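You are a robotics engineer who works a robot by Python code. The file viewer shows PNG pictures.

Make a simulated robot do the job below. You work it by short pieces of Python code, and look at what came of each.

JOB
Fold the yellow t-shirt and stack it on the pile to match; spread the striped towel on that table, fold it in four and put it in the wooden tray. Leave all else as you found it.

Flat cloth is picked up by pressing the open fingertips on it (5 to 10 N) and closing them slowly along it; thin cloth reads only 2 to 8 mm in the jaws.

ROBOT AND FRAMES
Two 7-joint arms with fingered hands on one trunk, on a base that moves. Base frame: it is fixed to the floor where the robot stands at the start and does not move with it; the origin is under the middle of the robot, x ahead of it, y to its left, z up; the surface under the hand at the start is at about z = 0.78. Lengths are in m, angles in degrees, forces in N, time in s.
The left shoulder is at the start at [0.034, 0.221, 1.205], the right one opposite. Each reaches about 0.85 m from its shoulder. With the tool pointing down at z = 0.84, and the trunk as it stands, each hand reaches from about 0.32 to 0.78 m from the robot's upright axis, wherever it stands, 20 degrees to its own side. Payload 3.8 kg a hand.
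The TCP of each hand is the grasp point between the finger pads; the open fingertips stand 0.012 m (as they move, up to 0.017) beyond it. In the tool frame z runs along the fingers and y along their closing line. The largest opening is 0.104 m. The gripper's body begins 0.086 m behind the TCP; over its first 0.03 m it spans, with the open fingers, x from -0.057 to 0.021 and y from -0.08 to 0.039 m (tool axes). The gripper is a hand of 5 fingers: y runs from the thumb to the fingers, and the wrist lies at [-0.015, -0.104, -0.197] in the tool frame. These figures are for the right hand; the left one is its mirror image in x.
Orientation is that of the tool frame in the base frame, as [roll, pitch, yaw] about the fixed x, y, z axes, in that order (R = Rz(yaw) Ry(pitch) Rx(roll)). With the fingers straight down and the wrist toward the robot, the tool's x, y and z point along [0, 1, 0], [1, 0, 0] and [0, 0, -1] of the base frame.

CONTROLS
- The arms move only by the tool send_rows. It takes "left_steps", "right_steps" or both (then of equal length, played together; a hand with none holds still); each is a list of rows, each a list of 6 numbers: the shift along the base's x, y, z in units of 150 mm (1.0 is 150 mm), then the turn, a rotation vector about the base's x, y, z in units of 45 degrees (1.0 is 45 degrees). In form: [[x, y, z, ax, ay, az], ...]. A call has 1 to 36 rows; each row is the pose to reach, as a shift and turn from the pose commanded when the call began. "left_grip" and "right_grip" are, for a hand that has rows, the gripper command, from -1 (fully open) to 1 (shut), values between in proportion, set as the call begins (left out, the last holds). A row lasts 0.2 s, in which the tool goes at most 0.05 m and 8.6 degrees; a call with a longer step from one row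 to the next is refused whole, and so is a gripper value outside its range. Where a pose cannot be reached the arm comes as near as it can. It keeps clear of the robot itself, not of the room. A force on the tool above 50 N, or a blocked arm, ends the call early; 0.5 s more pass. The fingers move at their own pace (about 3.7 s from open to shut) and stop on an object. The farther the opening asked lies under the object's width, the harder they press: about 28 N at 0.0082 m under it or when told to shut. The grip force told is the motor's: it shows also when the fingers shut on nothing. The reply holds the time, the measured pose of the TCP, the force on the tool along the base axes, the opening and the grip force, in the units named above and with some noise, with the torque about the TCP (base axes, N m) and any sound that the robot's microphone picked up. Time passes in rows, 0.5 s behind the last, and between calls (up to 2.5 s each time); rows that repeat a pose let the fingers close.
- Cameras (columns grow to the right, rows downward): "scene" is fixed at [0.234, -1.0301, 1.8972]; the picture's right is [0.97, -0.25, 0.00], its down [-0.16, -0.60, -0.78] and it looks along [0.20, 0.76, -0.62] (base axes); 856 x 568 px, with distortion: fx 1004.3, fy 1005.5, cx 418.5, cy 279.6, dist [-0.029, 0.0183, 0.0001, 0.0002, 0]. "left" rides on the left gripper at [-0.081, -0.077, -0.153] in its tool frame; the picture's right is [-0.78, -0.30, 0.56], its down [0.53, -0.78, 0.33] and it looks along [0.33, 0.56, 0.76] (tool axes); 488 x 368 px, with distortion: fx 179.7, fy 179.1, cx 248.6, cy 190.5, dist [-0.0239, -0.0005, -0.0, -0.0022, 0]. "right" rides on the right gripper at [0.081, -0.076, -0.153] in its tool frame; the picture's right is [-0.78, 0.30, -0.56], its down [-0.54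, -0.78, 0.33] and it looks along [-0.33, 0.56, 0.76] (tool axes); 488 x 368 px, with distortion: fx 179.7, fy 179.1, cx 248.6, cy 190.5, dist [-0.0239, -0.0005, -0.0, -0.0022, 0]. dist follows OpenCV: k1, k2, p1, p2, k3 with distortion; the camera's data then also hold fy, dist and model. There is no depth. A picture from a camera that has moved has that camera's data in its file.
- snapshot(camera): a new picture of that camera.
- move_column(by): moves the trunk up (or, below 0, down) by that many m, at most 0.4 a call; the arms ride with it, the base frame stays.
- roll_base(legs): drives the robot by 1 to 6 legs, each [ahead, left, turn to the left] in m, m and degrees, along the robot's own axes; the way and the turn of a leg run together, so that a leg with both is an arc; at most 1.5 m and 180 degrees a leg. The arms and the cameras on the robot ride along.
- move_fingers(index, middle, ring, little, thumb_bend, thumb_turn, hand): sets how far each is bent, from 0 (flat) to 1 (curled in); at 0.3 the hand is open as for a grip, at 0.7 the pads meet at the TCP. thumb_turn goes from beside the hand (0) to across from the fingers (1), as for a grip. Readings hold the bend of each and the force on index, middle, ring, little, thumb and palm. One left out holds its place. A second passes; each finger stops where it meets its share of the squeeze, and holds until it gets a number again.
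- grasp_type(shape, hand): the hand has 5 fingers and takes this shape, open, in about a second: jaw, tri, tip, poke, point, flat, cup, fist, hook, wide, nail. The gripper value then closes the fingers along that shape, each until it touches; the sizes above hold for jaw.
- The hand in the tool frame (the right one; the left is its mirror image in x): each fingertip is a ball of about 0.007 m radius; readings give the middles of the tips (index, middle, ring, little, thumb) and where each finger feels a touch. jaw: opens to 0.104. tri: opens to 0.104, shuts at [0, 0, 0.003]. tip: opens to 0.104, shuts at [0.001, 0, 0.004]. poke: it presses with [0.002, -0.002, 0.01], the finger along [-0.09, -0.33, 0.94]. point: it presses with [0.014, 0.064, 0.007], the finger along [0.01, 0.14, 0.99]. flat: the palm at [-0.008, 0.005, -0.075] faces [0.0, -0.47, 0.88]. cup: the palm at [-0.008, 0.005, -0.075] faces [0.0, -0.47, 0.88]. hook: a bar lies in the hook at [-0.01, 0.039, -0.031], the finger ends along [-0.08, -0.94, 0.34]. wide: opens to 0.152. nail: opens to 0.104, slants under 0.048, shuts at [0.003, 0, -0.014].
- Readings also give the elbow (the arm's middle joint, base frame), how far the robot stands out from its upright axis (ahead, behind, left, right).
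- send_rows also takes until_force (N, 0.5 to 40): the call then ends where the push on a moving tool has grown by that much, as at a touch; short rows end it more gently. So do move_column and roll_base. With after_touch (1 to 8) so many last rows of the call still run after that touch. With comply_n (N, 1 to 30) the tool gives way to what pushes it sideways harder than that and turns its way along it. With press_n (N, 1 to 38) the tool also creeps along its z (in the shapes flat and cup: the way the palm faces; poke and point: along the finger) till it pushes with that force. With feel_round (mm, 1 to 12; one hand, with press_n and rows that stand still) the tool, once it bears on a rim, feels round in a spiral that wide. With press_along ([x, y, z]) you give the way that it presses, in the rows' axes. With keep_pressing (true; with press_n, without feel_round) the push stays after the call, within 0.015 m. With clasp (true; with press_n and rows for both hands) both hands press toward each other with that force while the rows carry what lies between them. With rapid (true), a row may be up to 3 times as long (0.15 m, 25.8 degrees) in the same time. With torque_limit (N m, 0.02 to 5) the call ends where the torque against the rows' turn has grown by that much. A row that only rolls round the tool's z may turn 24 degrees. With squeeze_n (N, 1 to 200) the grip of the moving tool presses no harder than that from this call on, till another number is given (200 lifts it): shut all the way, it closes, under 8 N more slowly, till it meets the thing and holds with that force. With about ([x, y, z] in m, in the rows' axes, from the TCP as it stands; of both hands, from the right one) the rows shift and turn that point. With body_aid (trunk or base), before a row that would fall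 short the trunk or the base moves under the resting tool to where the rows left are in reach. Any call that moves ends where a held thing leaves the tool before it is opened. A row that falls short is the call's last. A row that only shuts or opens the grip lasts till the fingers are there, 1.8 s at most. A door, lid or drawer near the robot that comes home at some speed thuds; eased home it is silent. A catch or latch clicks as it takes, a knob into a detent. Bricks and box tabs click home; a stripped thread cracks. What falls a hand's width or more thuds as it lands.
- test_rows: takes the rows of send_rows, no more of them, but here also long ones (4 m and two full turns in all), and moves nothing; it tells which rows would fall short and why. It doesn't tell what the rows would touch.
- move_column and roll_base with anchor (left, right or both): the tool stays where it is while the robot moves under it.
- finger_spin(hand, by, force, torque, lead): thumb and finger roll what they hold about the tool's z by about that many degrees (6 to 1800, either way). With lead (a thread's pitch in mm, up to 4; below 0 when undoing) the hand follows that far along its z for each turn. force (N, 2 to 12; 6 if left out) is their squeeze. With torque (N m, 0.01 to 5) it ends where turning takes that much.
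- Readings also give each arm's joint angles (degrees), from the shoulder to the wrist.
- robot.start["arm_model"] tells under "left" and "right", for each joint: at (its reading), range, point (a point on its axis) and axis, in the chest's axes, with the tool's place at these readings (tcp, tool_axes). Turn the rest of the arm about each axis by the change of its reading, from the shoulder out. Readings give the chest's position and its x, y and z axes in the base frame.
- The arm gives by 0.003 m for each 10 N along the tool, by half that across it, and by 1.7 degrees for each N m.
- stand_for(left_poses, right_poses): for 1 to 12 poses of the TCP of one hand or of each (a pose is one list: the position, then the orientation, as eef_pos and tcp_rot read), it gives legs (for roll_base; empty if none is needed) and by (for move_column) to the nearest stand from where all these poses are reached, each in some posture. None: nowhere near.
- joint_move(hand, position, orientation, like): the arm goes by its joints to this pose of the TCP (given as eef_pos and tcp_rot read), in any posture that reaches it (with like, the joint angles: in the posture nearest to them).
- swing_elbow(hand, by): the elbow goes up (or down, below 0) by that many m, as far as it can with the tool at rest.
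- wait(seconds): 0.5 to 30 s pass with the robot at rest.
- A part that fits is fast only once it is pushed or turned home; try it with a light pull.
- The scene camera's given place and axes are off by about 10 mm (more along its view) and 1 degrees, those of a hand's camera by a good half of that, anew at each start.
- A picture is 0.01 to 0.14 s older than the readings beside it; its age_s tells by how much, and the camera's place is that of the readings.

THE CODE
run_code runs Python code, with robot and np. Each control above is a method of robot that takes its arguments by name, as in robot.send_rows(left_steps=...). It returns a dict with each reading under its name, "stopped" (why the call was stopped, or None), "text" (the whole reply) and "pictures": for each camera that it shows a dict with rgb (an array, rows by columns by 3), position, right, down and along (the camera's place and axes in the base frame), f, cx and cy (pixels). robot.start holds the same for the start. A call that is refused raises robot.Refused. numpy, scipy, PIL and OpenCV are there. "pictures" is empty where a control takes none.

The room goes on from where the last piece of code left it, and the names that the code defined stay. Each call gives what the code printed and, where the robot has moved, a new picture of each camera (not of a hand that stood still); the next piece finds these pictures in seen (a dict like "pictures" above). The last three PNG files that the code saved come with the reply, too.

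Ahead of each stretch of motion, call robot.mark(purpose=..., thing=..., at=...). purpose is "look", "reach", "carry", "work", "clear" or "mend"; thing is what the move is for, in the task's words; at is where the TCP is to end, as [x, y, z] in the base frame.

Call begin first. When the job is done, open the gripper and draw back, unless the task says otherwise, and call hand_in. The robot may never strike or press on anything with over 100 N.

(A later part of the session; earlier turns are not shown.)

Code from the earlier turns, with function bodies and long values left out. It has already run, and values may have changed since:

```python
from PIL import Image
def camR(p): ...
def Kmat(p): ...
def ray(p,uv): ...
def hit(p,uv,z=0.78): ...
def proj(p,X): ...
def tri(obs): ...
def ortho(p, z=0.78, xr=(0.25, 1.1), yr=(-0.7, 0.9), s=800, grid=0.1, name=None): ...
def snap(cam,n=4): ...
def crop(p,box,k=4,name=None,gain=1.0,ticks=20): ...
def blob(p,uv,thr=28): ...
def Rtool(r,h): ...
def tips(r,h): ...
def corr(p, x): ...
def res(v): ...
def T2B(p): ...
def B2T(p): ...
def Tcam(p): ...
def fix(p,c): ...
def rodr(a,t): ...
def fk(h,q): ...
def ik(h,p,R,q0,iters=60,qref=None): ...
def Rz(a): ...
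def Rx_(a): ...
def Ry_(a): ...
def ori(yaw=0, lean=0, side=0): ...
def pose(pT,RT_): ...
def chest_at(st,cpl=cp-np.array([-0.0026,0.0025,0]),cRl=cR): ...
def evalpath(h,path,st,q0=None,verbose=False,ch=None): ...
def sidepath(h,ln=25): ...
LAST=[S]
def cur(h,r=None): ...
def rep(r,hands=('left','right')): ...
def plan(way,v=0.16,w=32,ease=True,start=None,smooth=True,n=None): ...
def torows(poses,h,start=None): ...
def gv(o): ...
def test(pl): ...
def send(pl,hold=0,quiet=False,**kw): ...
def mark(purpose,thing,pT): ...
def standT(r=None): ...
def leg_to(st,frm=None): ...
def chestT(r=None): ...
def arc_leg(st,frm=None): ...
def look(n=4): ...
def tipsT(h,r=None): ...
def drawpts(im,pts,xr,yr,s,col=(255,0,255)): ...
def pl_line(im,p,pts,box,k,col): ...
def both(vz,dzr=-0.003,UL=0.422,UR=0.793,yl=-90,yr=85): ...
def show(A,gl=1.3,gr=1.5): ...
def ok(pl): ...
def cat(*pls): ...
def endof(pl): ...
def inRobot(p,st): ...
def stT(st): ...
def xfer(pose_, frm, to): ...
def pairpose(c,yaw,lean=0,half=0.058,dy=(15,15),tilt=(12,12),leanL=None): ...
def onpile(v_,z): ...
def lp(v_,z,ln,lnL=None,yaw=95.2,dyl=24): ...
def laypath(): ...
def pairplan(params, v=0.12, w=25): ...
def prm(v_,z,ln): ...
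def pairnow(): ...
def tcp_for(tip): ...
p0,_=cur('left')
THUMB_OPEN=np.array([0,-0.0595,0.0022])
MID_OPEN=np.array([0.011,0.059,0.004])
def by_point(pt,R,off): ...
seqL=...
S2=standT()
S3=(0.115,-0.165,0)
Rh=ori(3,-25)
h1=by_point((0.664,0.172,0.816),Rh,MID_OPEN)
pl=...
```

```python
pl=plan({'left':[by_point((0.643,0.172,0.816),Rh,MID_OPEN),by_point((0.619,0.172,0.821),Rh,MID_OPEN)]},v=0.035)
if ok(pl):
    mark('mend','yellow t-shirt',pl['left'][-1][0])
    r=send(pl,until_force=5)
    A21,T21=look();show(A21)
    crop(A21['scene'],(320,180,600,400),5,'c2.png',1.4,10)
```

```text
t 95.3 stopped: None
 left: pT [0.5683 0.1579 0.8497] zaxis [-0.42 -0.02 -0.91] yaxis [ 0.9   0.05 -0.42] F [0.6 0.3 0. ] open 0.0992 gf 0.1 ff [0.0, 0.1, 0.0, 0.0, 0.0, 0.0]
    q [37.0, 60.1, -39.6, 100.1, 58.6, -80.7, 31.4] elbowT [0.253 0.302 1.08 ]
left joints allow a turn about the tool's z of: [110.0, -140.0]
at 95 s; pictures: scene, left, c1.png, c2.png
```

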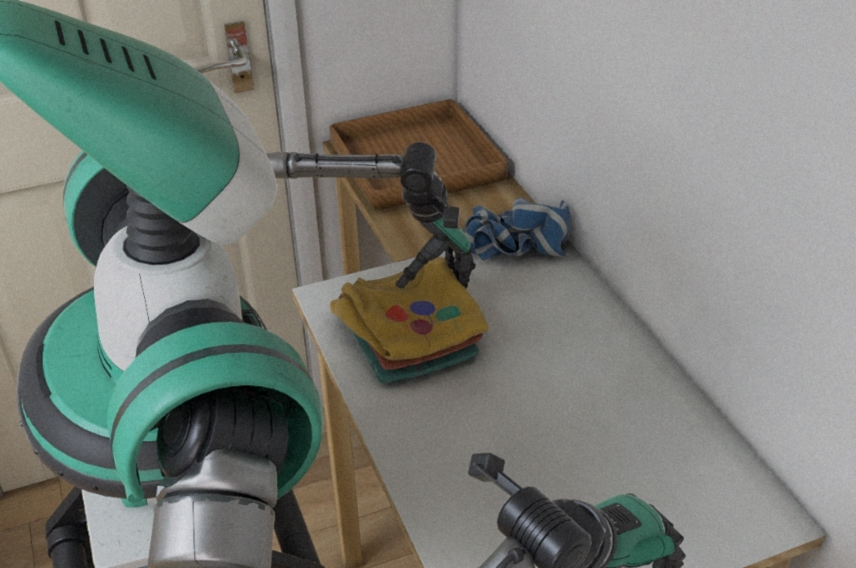

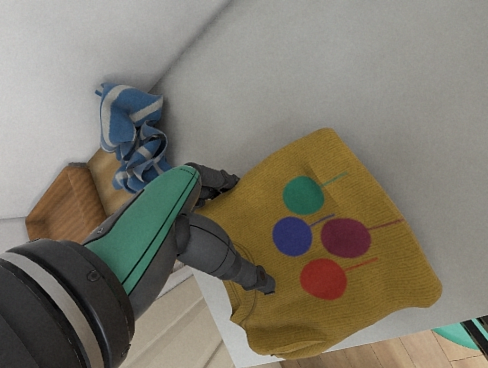

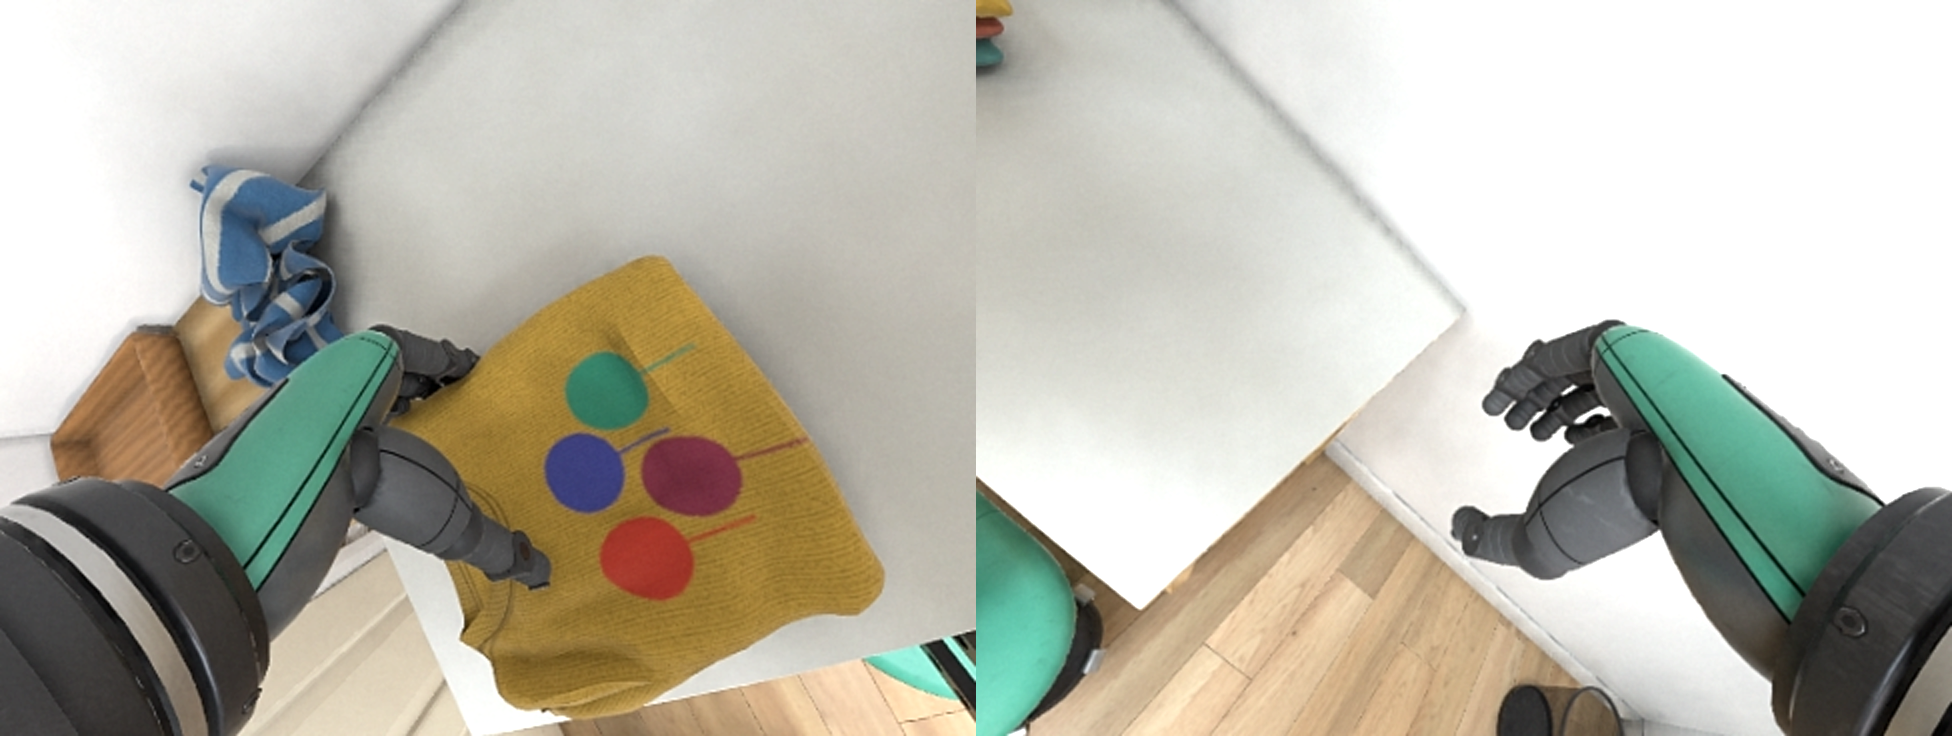

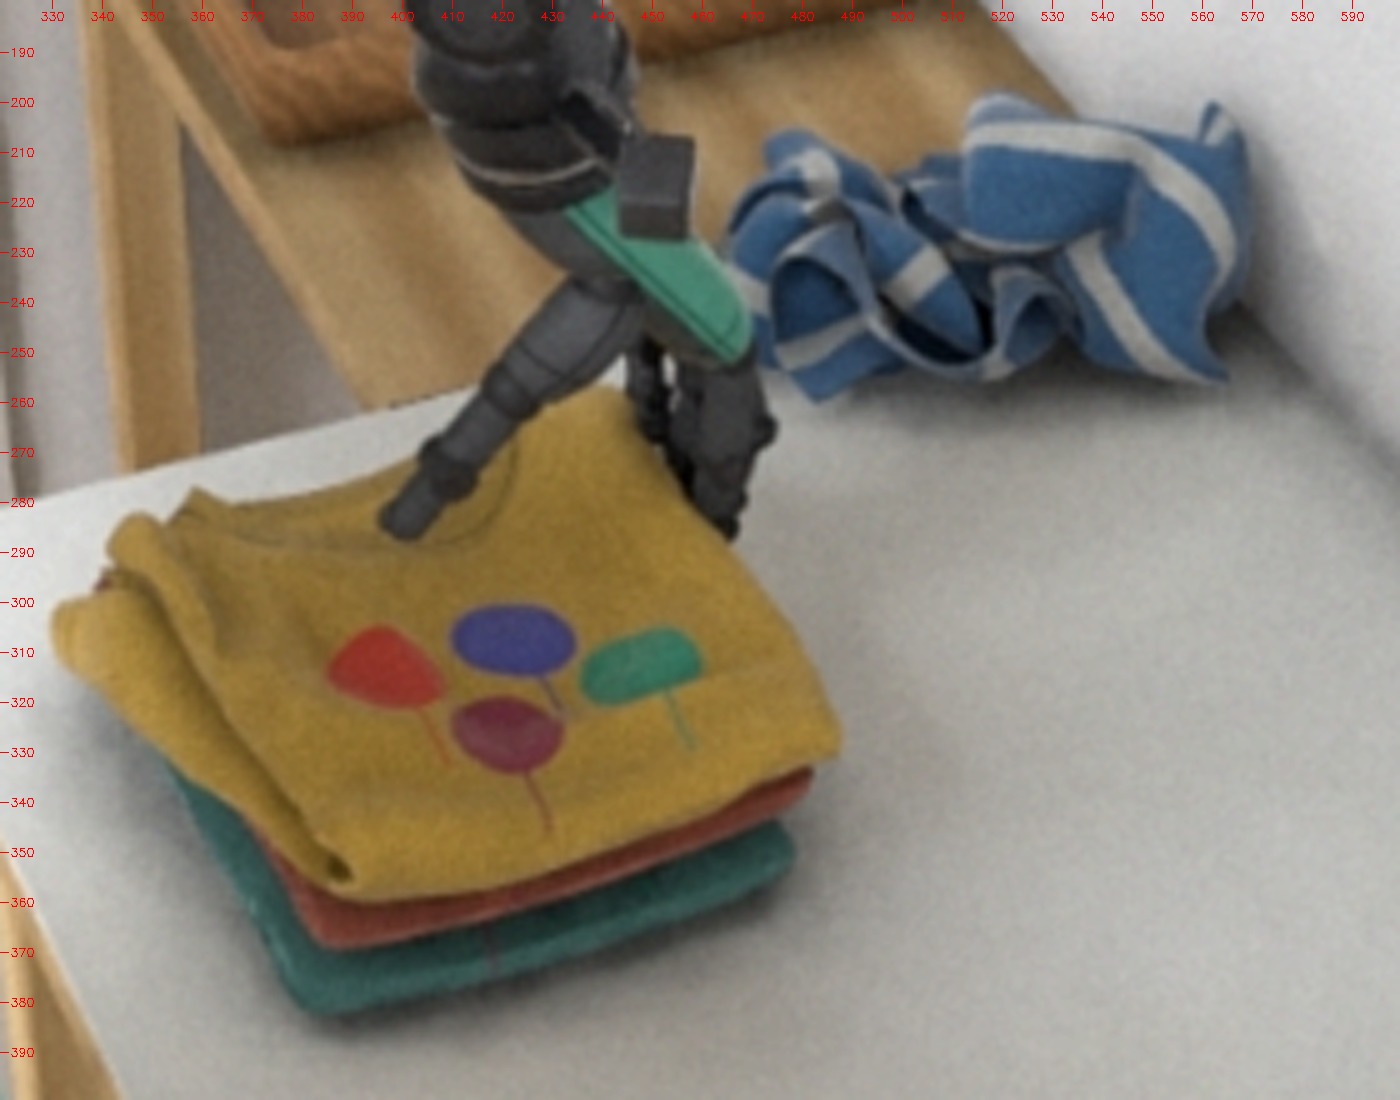

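```python
pl=plan({'left':[by_point((0.612,0.172,0.828),ori(3,-22),MID_OPEN),by_point((0.603,0.172,0.832),ori(3,-19),MID_OPEN)]},v=0.03,w=10)
print(len(pl['left']))
if ok(pl):
    r=send(pl,until_force=5)
    print(tipsT('left'))
    A22,T22=look();show(A22)
    crop(A22['scene'],(320,180,600,400),5,'c2.png',1.4,10)
```

```text
6
t 96.9 stopped: None
 left: pT [0.549  0.1585 0.8546] zaxis [-0.33 -0.02 -0.94] yaxis [ 0.94  0.05 -0.33] F [-0.4  0.2  0.1] open 0.0992 gf 0.0 ff [0.1, 0.1, 0.1, 0.0, 0.0, 0.1]
    q [29.9, 68.1, -37.2, 109.9, 57.3, -73.0, 36.9] elbowT [0.222 0.322 1.101]
left joints allow a turn about the tool's z of: [180.0, -150.0]
[[0.6039 0.1553 0.8326]
 [0.6022 0.1723 0.8315]
 [0.604  0.1894 0.8343]
 [0.6029 0.204  0.853 ]
 [0.4925 0.1545 0.8717]]
at 97 s; pictures: scene, left, c1.png, c2.png
```

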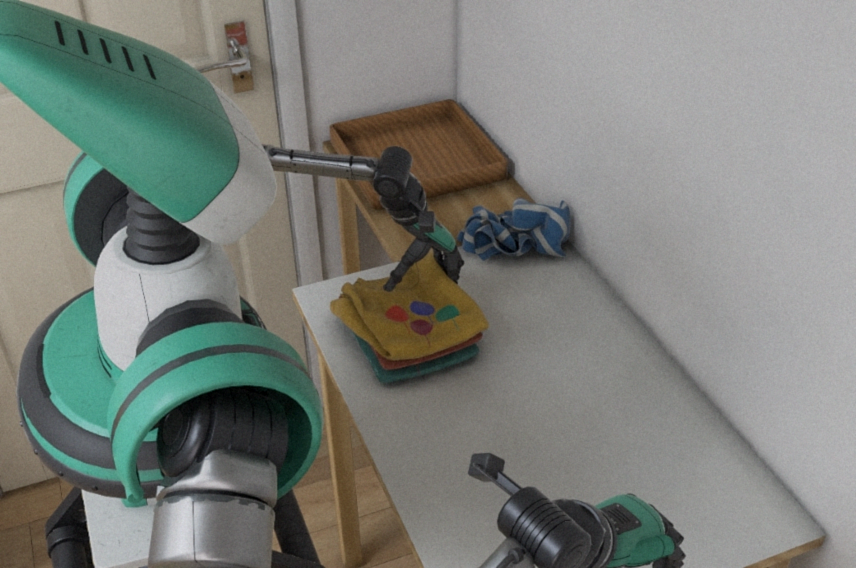

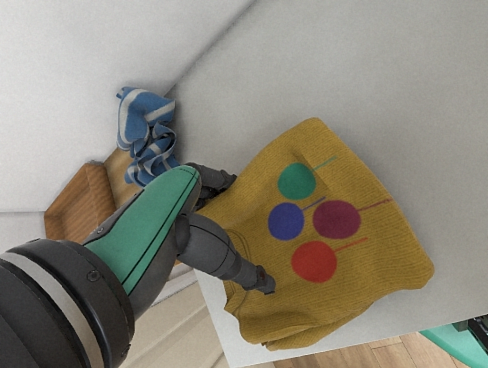

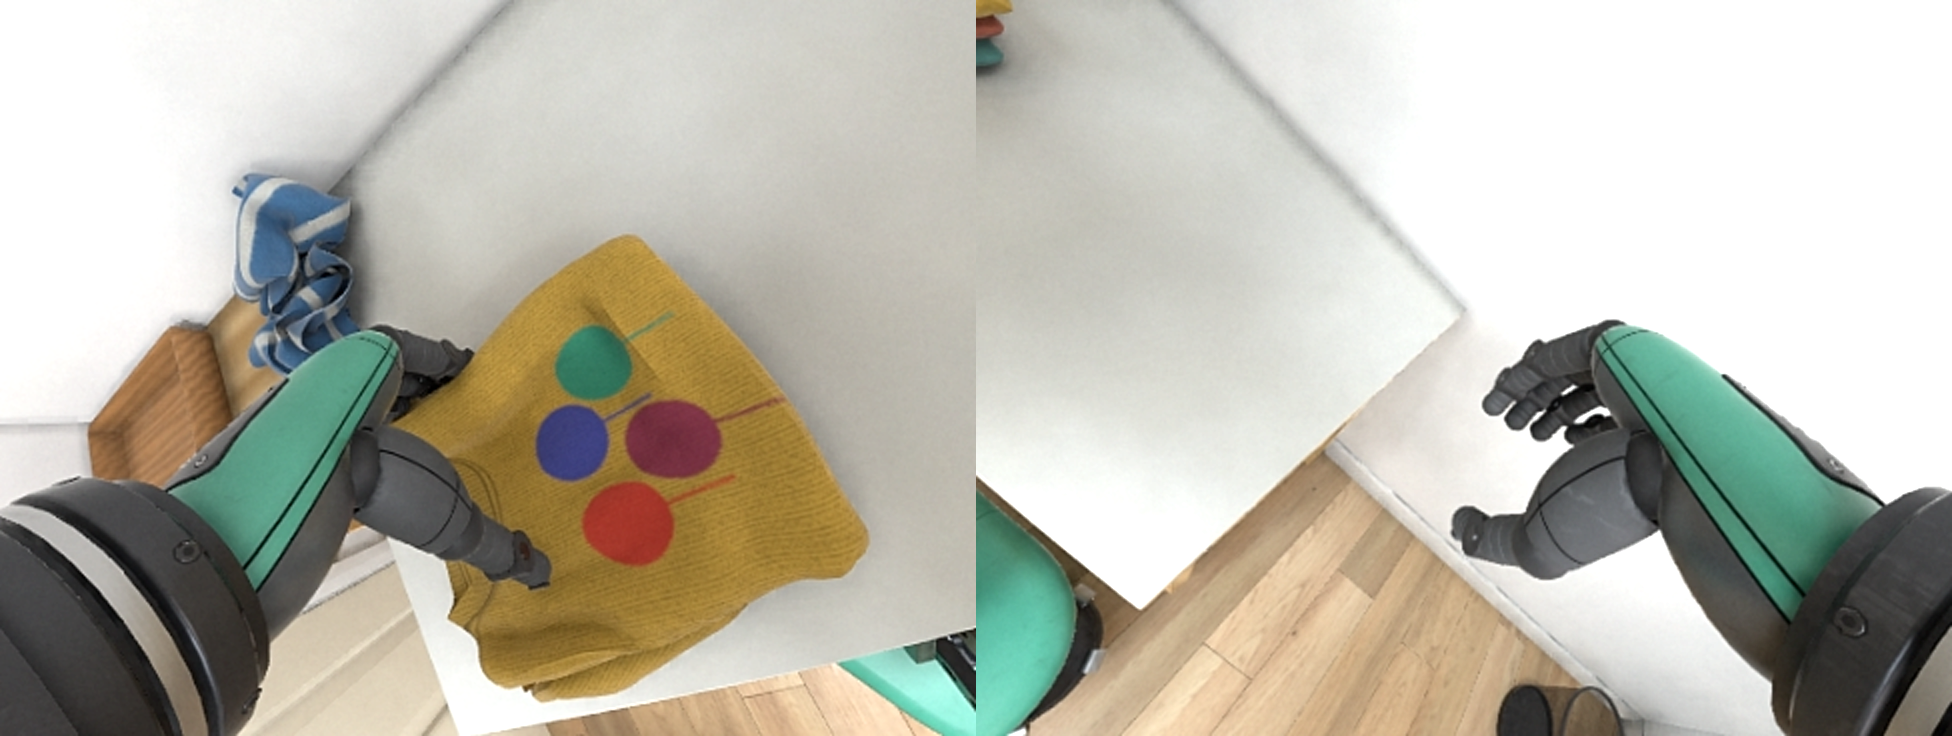

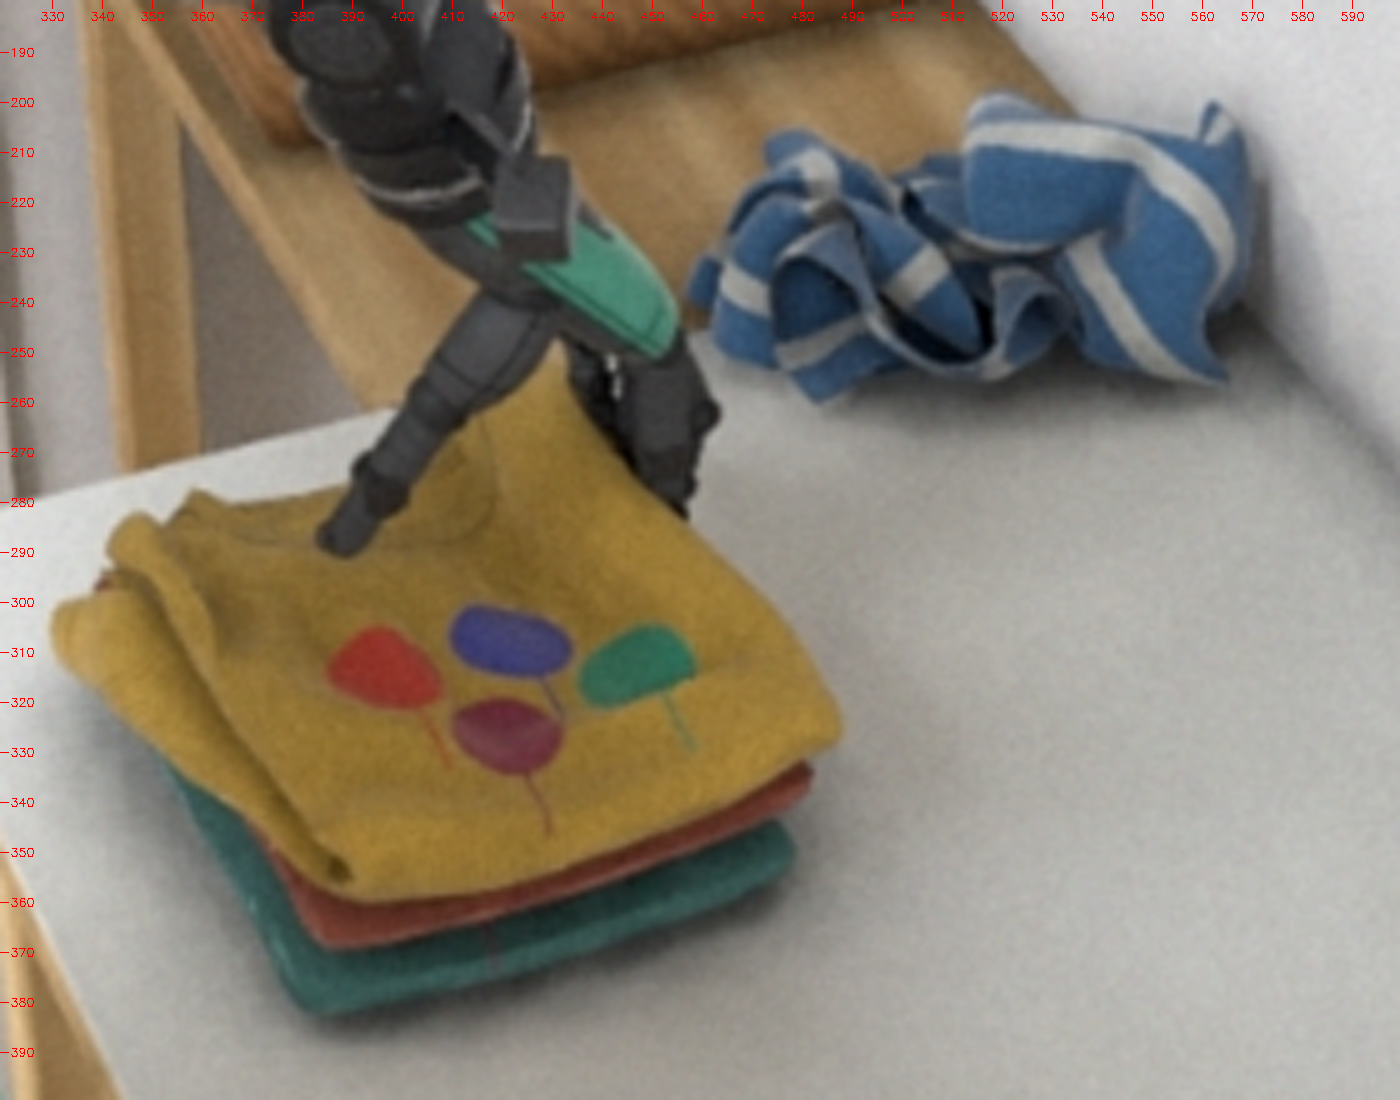

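```python
Rt=ori(32,31)
pl=plan({'left':[by_point((0.64,0.172,0.838),ori(3,-19),MID_OPEN),by_point((0.60,0.19,0.905),ori(8,-2),THUMB_OPEN),by_point((0.695,0.255,0.87),ori(24,22),THUMB_OPEN),by_point((0.725,0.279,0.812),Rt,THUMB_OPEN)]},v=0.13,w=32)
print(len(pl['left']))
if ok(pl):
    mark('reach','striped towel',pl['left'][-1][0])
    r=send(pl)
    print(tipsT('left'))
    A23,T23=look(6);show(A23)
    crop(A23['left'],(200,170,400,368),6,'c2.png',1.4,10)
    crop(A23['scene'],(320,180,600,400),5,'c3.png',1.4,10)
```

```text
14
t 100.3 stopped: None
 left: pT [0.768  0.3054 0.8452] zaxis [ 0.44  0.28 -0.85] yaxis [0.72 0.45 0.52] F [-0.4  0.2  0. ] open 0.0992 gf 0.0 ff [0.0, 0.1, 0.1, 0.0, 0.0, 0.0]
    q [32.4, 42.6, -31.0, 72.3, -15.8, -42.5, 75.4] elbowT [0.275 0.243 1.016]
left joints allow a turn about the tool's z of: [40.0, -90.0]
[[0.8152 0.3276 0.8735]
 [0.8064 0.3422 0.8722]
 [0.797  0.3564 0.8761]
 [0.7769 0.361  0.8878]
 [0.7269 0.2786 0.8123]]
at 100 s; pictures: scene, left, c1.png, c2.png, c3.png
```

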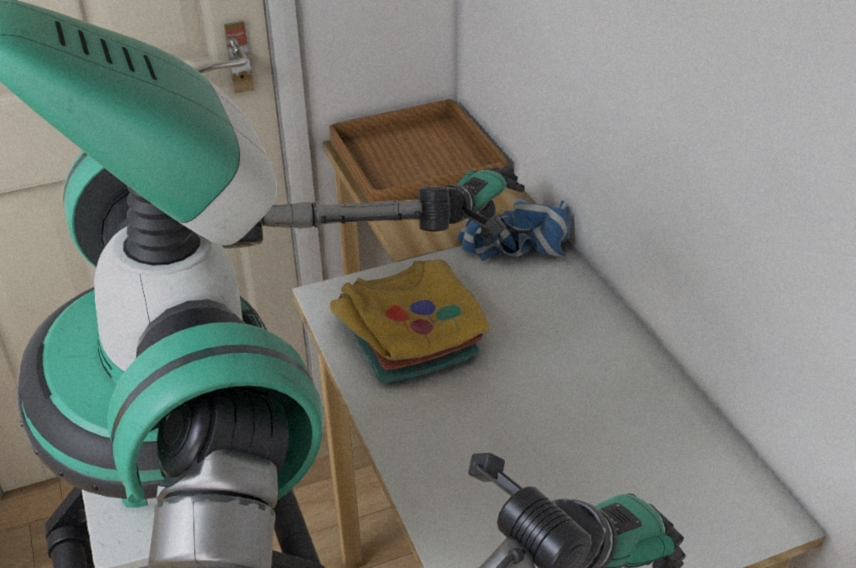

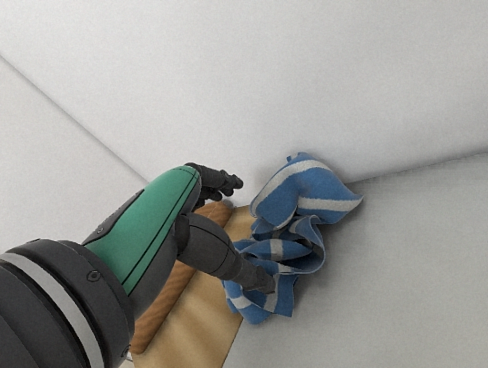

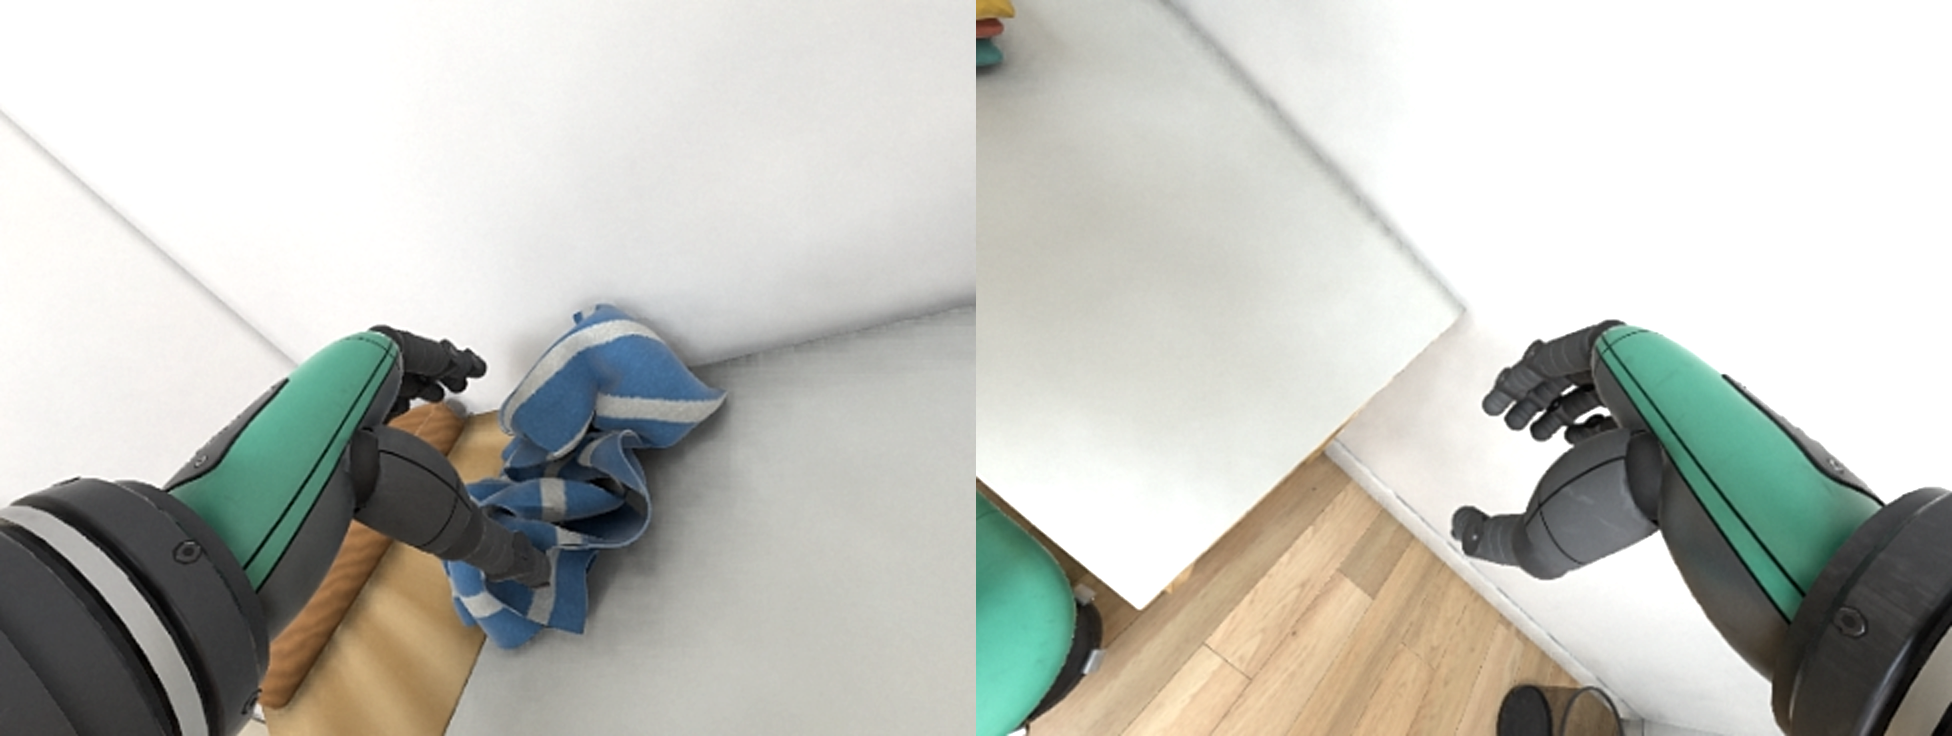

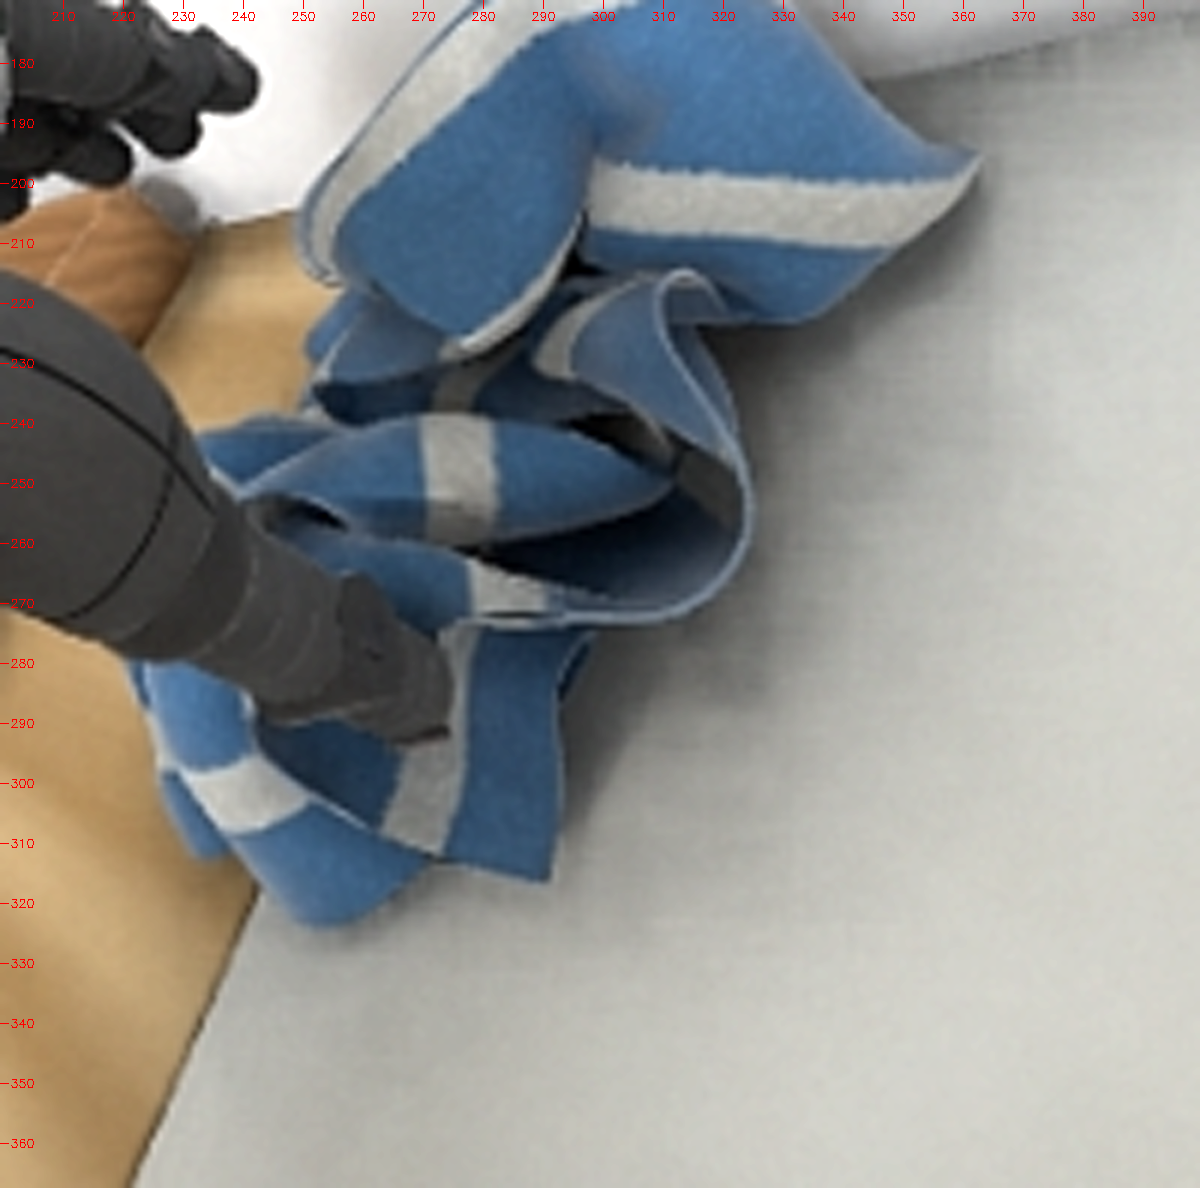

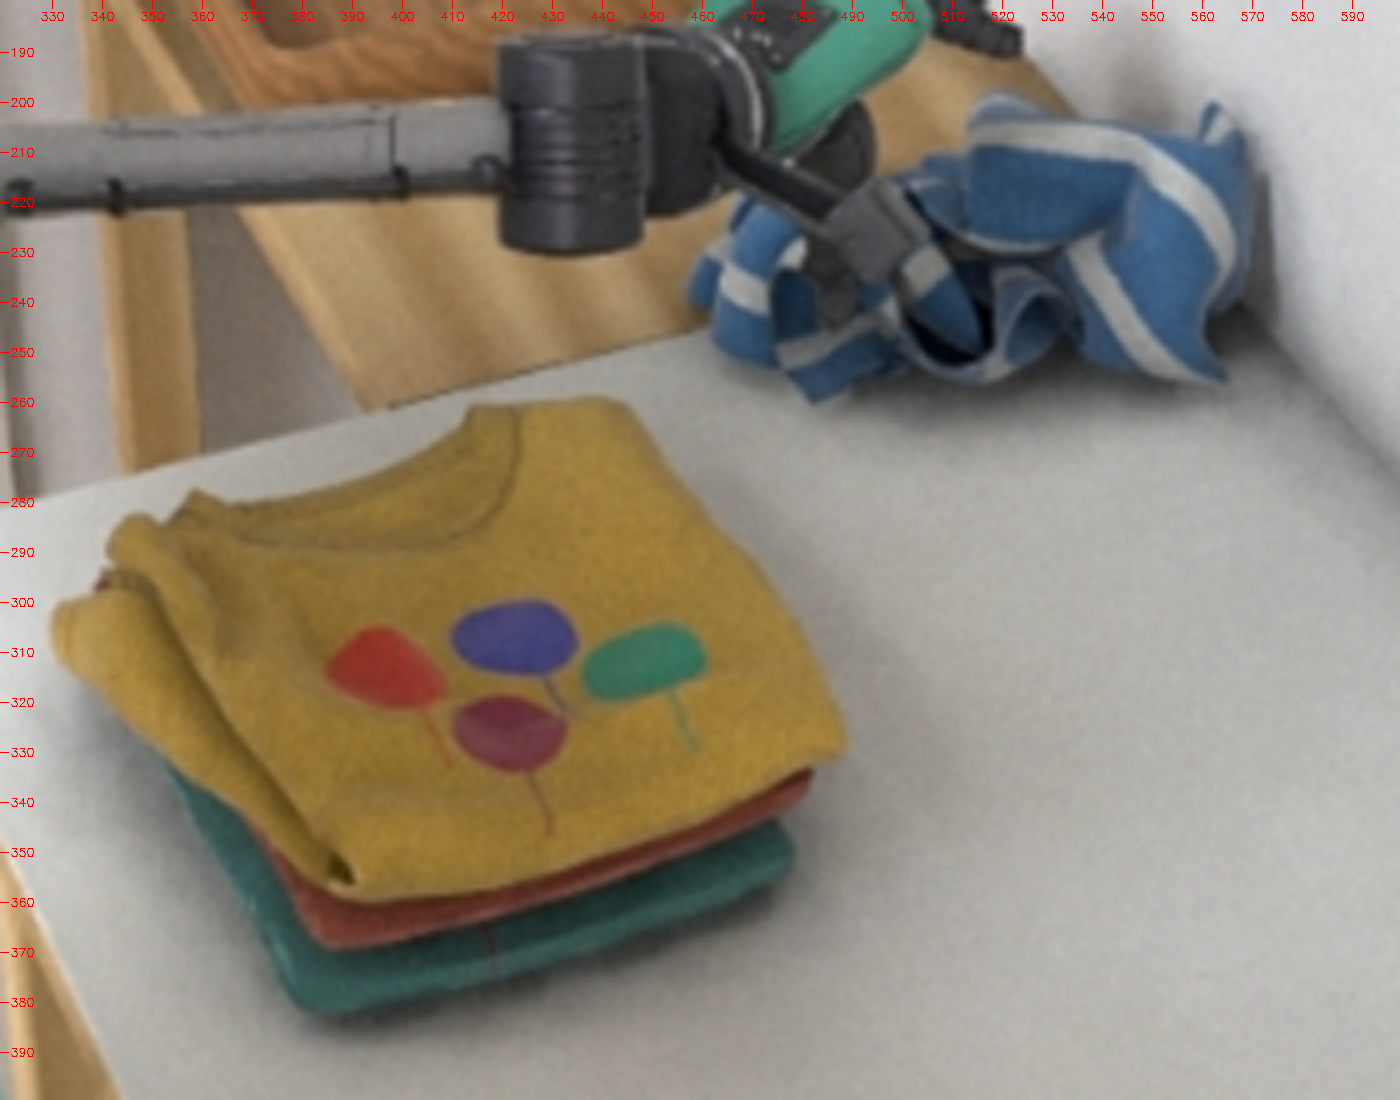

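```python
p=T23['left']
for nm,uv in [('B',(291,316.5)),('stripe in',(274,311.5)),('stripe out',(264,308.5)),('edge',(293,284)),('edge2',(298,275))]: print(nm,hit(p,uv,0.778))
print(proj(p,tipsT('left')[4]),proj(p,[(0.728,0.284,0.779),(0.728,0.284,0.786)]))
```

```text
B [0.716  0.2727 0.778 ]
stripe in [0.7145 0.2928 0.778 ]
stripe out [0.7136 0.3063 0.778 ]
edge [0.7442 0.2812 0.778 ]
edge2 [0.7542 0.2786 0.778 ]
[[268.4895 285.1948]] [[285.0378 299.2177]
 [281.0089 295.9757]]
at 100 s; pictures: none, as the robot has not moved
```

```python
TH_=np.array(LAST[0]['left_fingertips'][4])
pl=plan({'left':[by_point((0.728,0.285,0.793),Rt,TH_)]},n=3,ease=False)
mark('reach','striped towel',pl['left'][-1][0])
r=send(pl,hold=4,press_n=4,press_along=[0,0,-1]);print(tipsT('left')[4],r['left_mean force'])
if r['left_contact_force'][2]>2:
    p0,R_=cur('left')
    pl=plan({'left':[(p0+[-0.015,-0.075,0],R_)]},v=0.055)
    mark('work','striped towel',pl['left'][-1][0])
    r=send(pl,press_n=4,press_along=[0,0,-1]);print(tipsT('left'))
    A24,T24=look(6);show(A24)
    crop(A24['left'],(150,130,380,368),5,'c2.png',1.4,10)
    crop(A24['scene'],(420,170,620,320),7,'c3.png',1.4,10)
```

```text
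t 101.8 stopped: None
 left: pT [0.7691 0.3117 0.8181] zaxis [ 0.44  0.27 -0.86] yaxis [0.73 0.46 0.51] F [-1.   0.1  5.2] open 0.102 gf 0.1 ff [0.0, 0.0, 0.0, 0.0, 0.0, 0.0]
    q [32.7, 40.1, -30.8, 66.2, -18.8, -38.3, 77.6] elbowT [0.279 0.234 1.01 ]
left joints allow a turn about the tool's z of: [40.0, -80.0]
[0.7277 0.2845 0.7857] [-0.63, -0.15, 2.01]
t 104.0 stopped: None
 left: pT [0.7539 0.2378 0.8172] zaxis [ 0.43  0.27 -0.86] yaxis [0.73 0.46 0.51] F [-0.3  0.3  2.4] open 0.1 gf 0.0 ff [0.0, 0.0, 0.0, 0.1, 0.1, 0.0]
    q [28.1, 36.3, -30.8, 77.1, -23.4, -48.9, 78.4] elbowT [0.267 0.218 0.99 ]
left joints allow a turn about the tool's z of: [60.0, -100.0]
[[0.8012 0.2602 0.845 ]
 [0.7924 0.2749 0.8436]
 [0.783  0.2891 0.8474]
 [0.7622 0.2935 0.8604]
 [0.7082 0.209  0.7863]]
at 104 s; pictures: scene, left, c1.png, c2.png, c3.png
```

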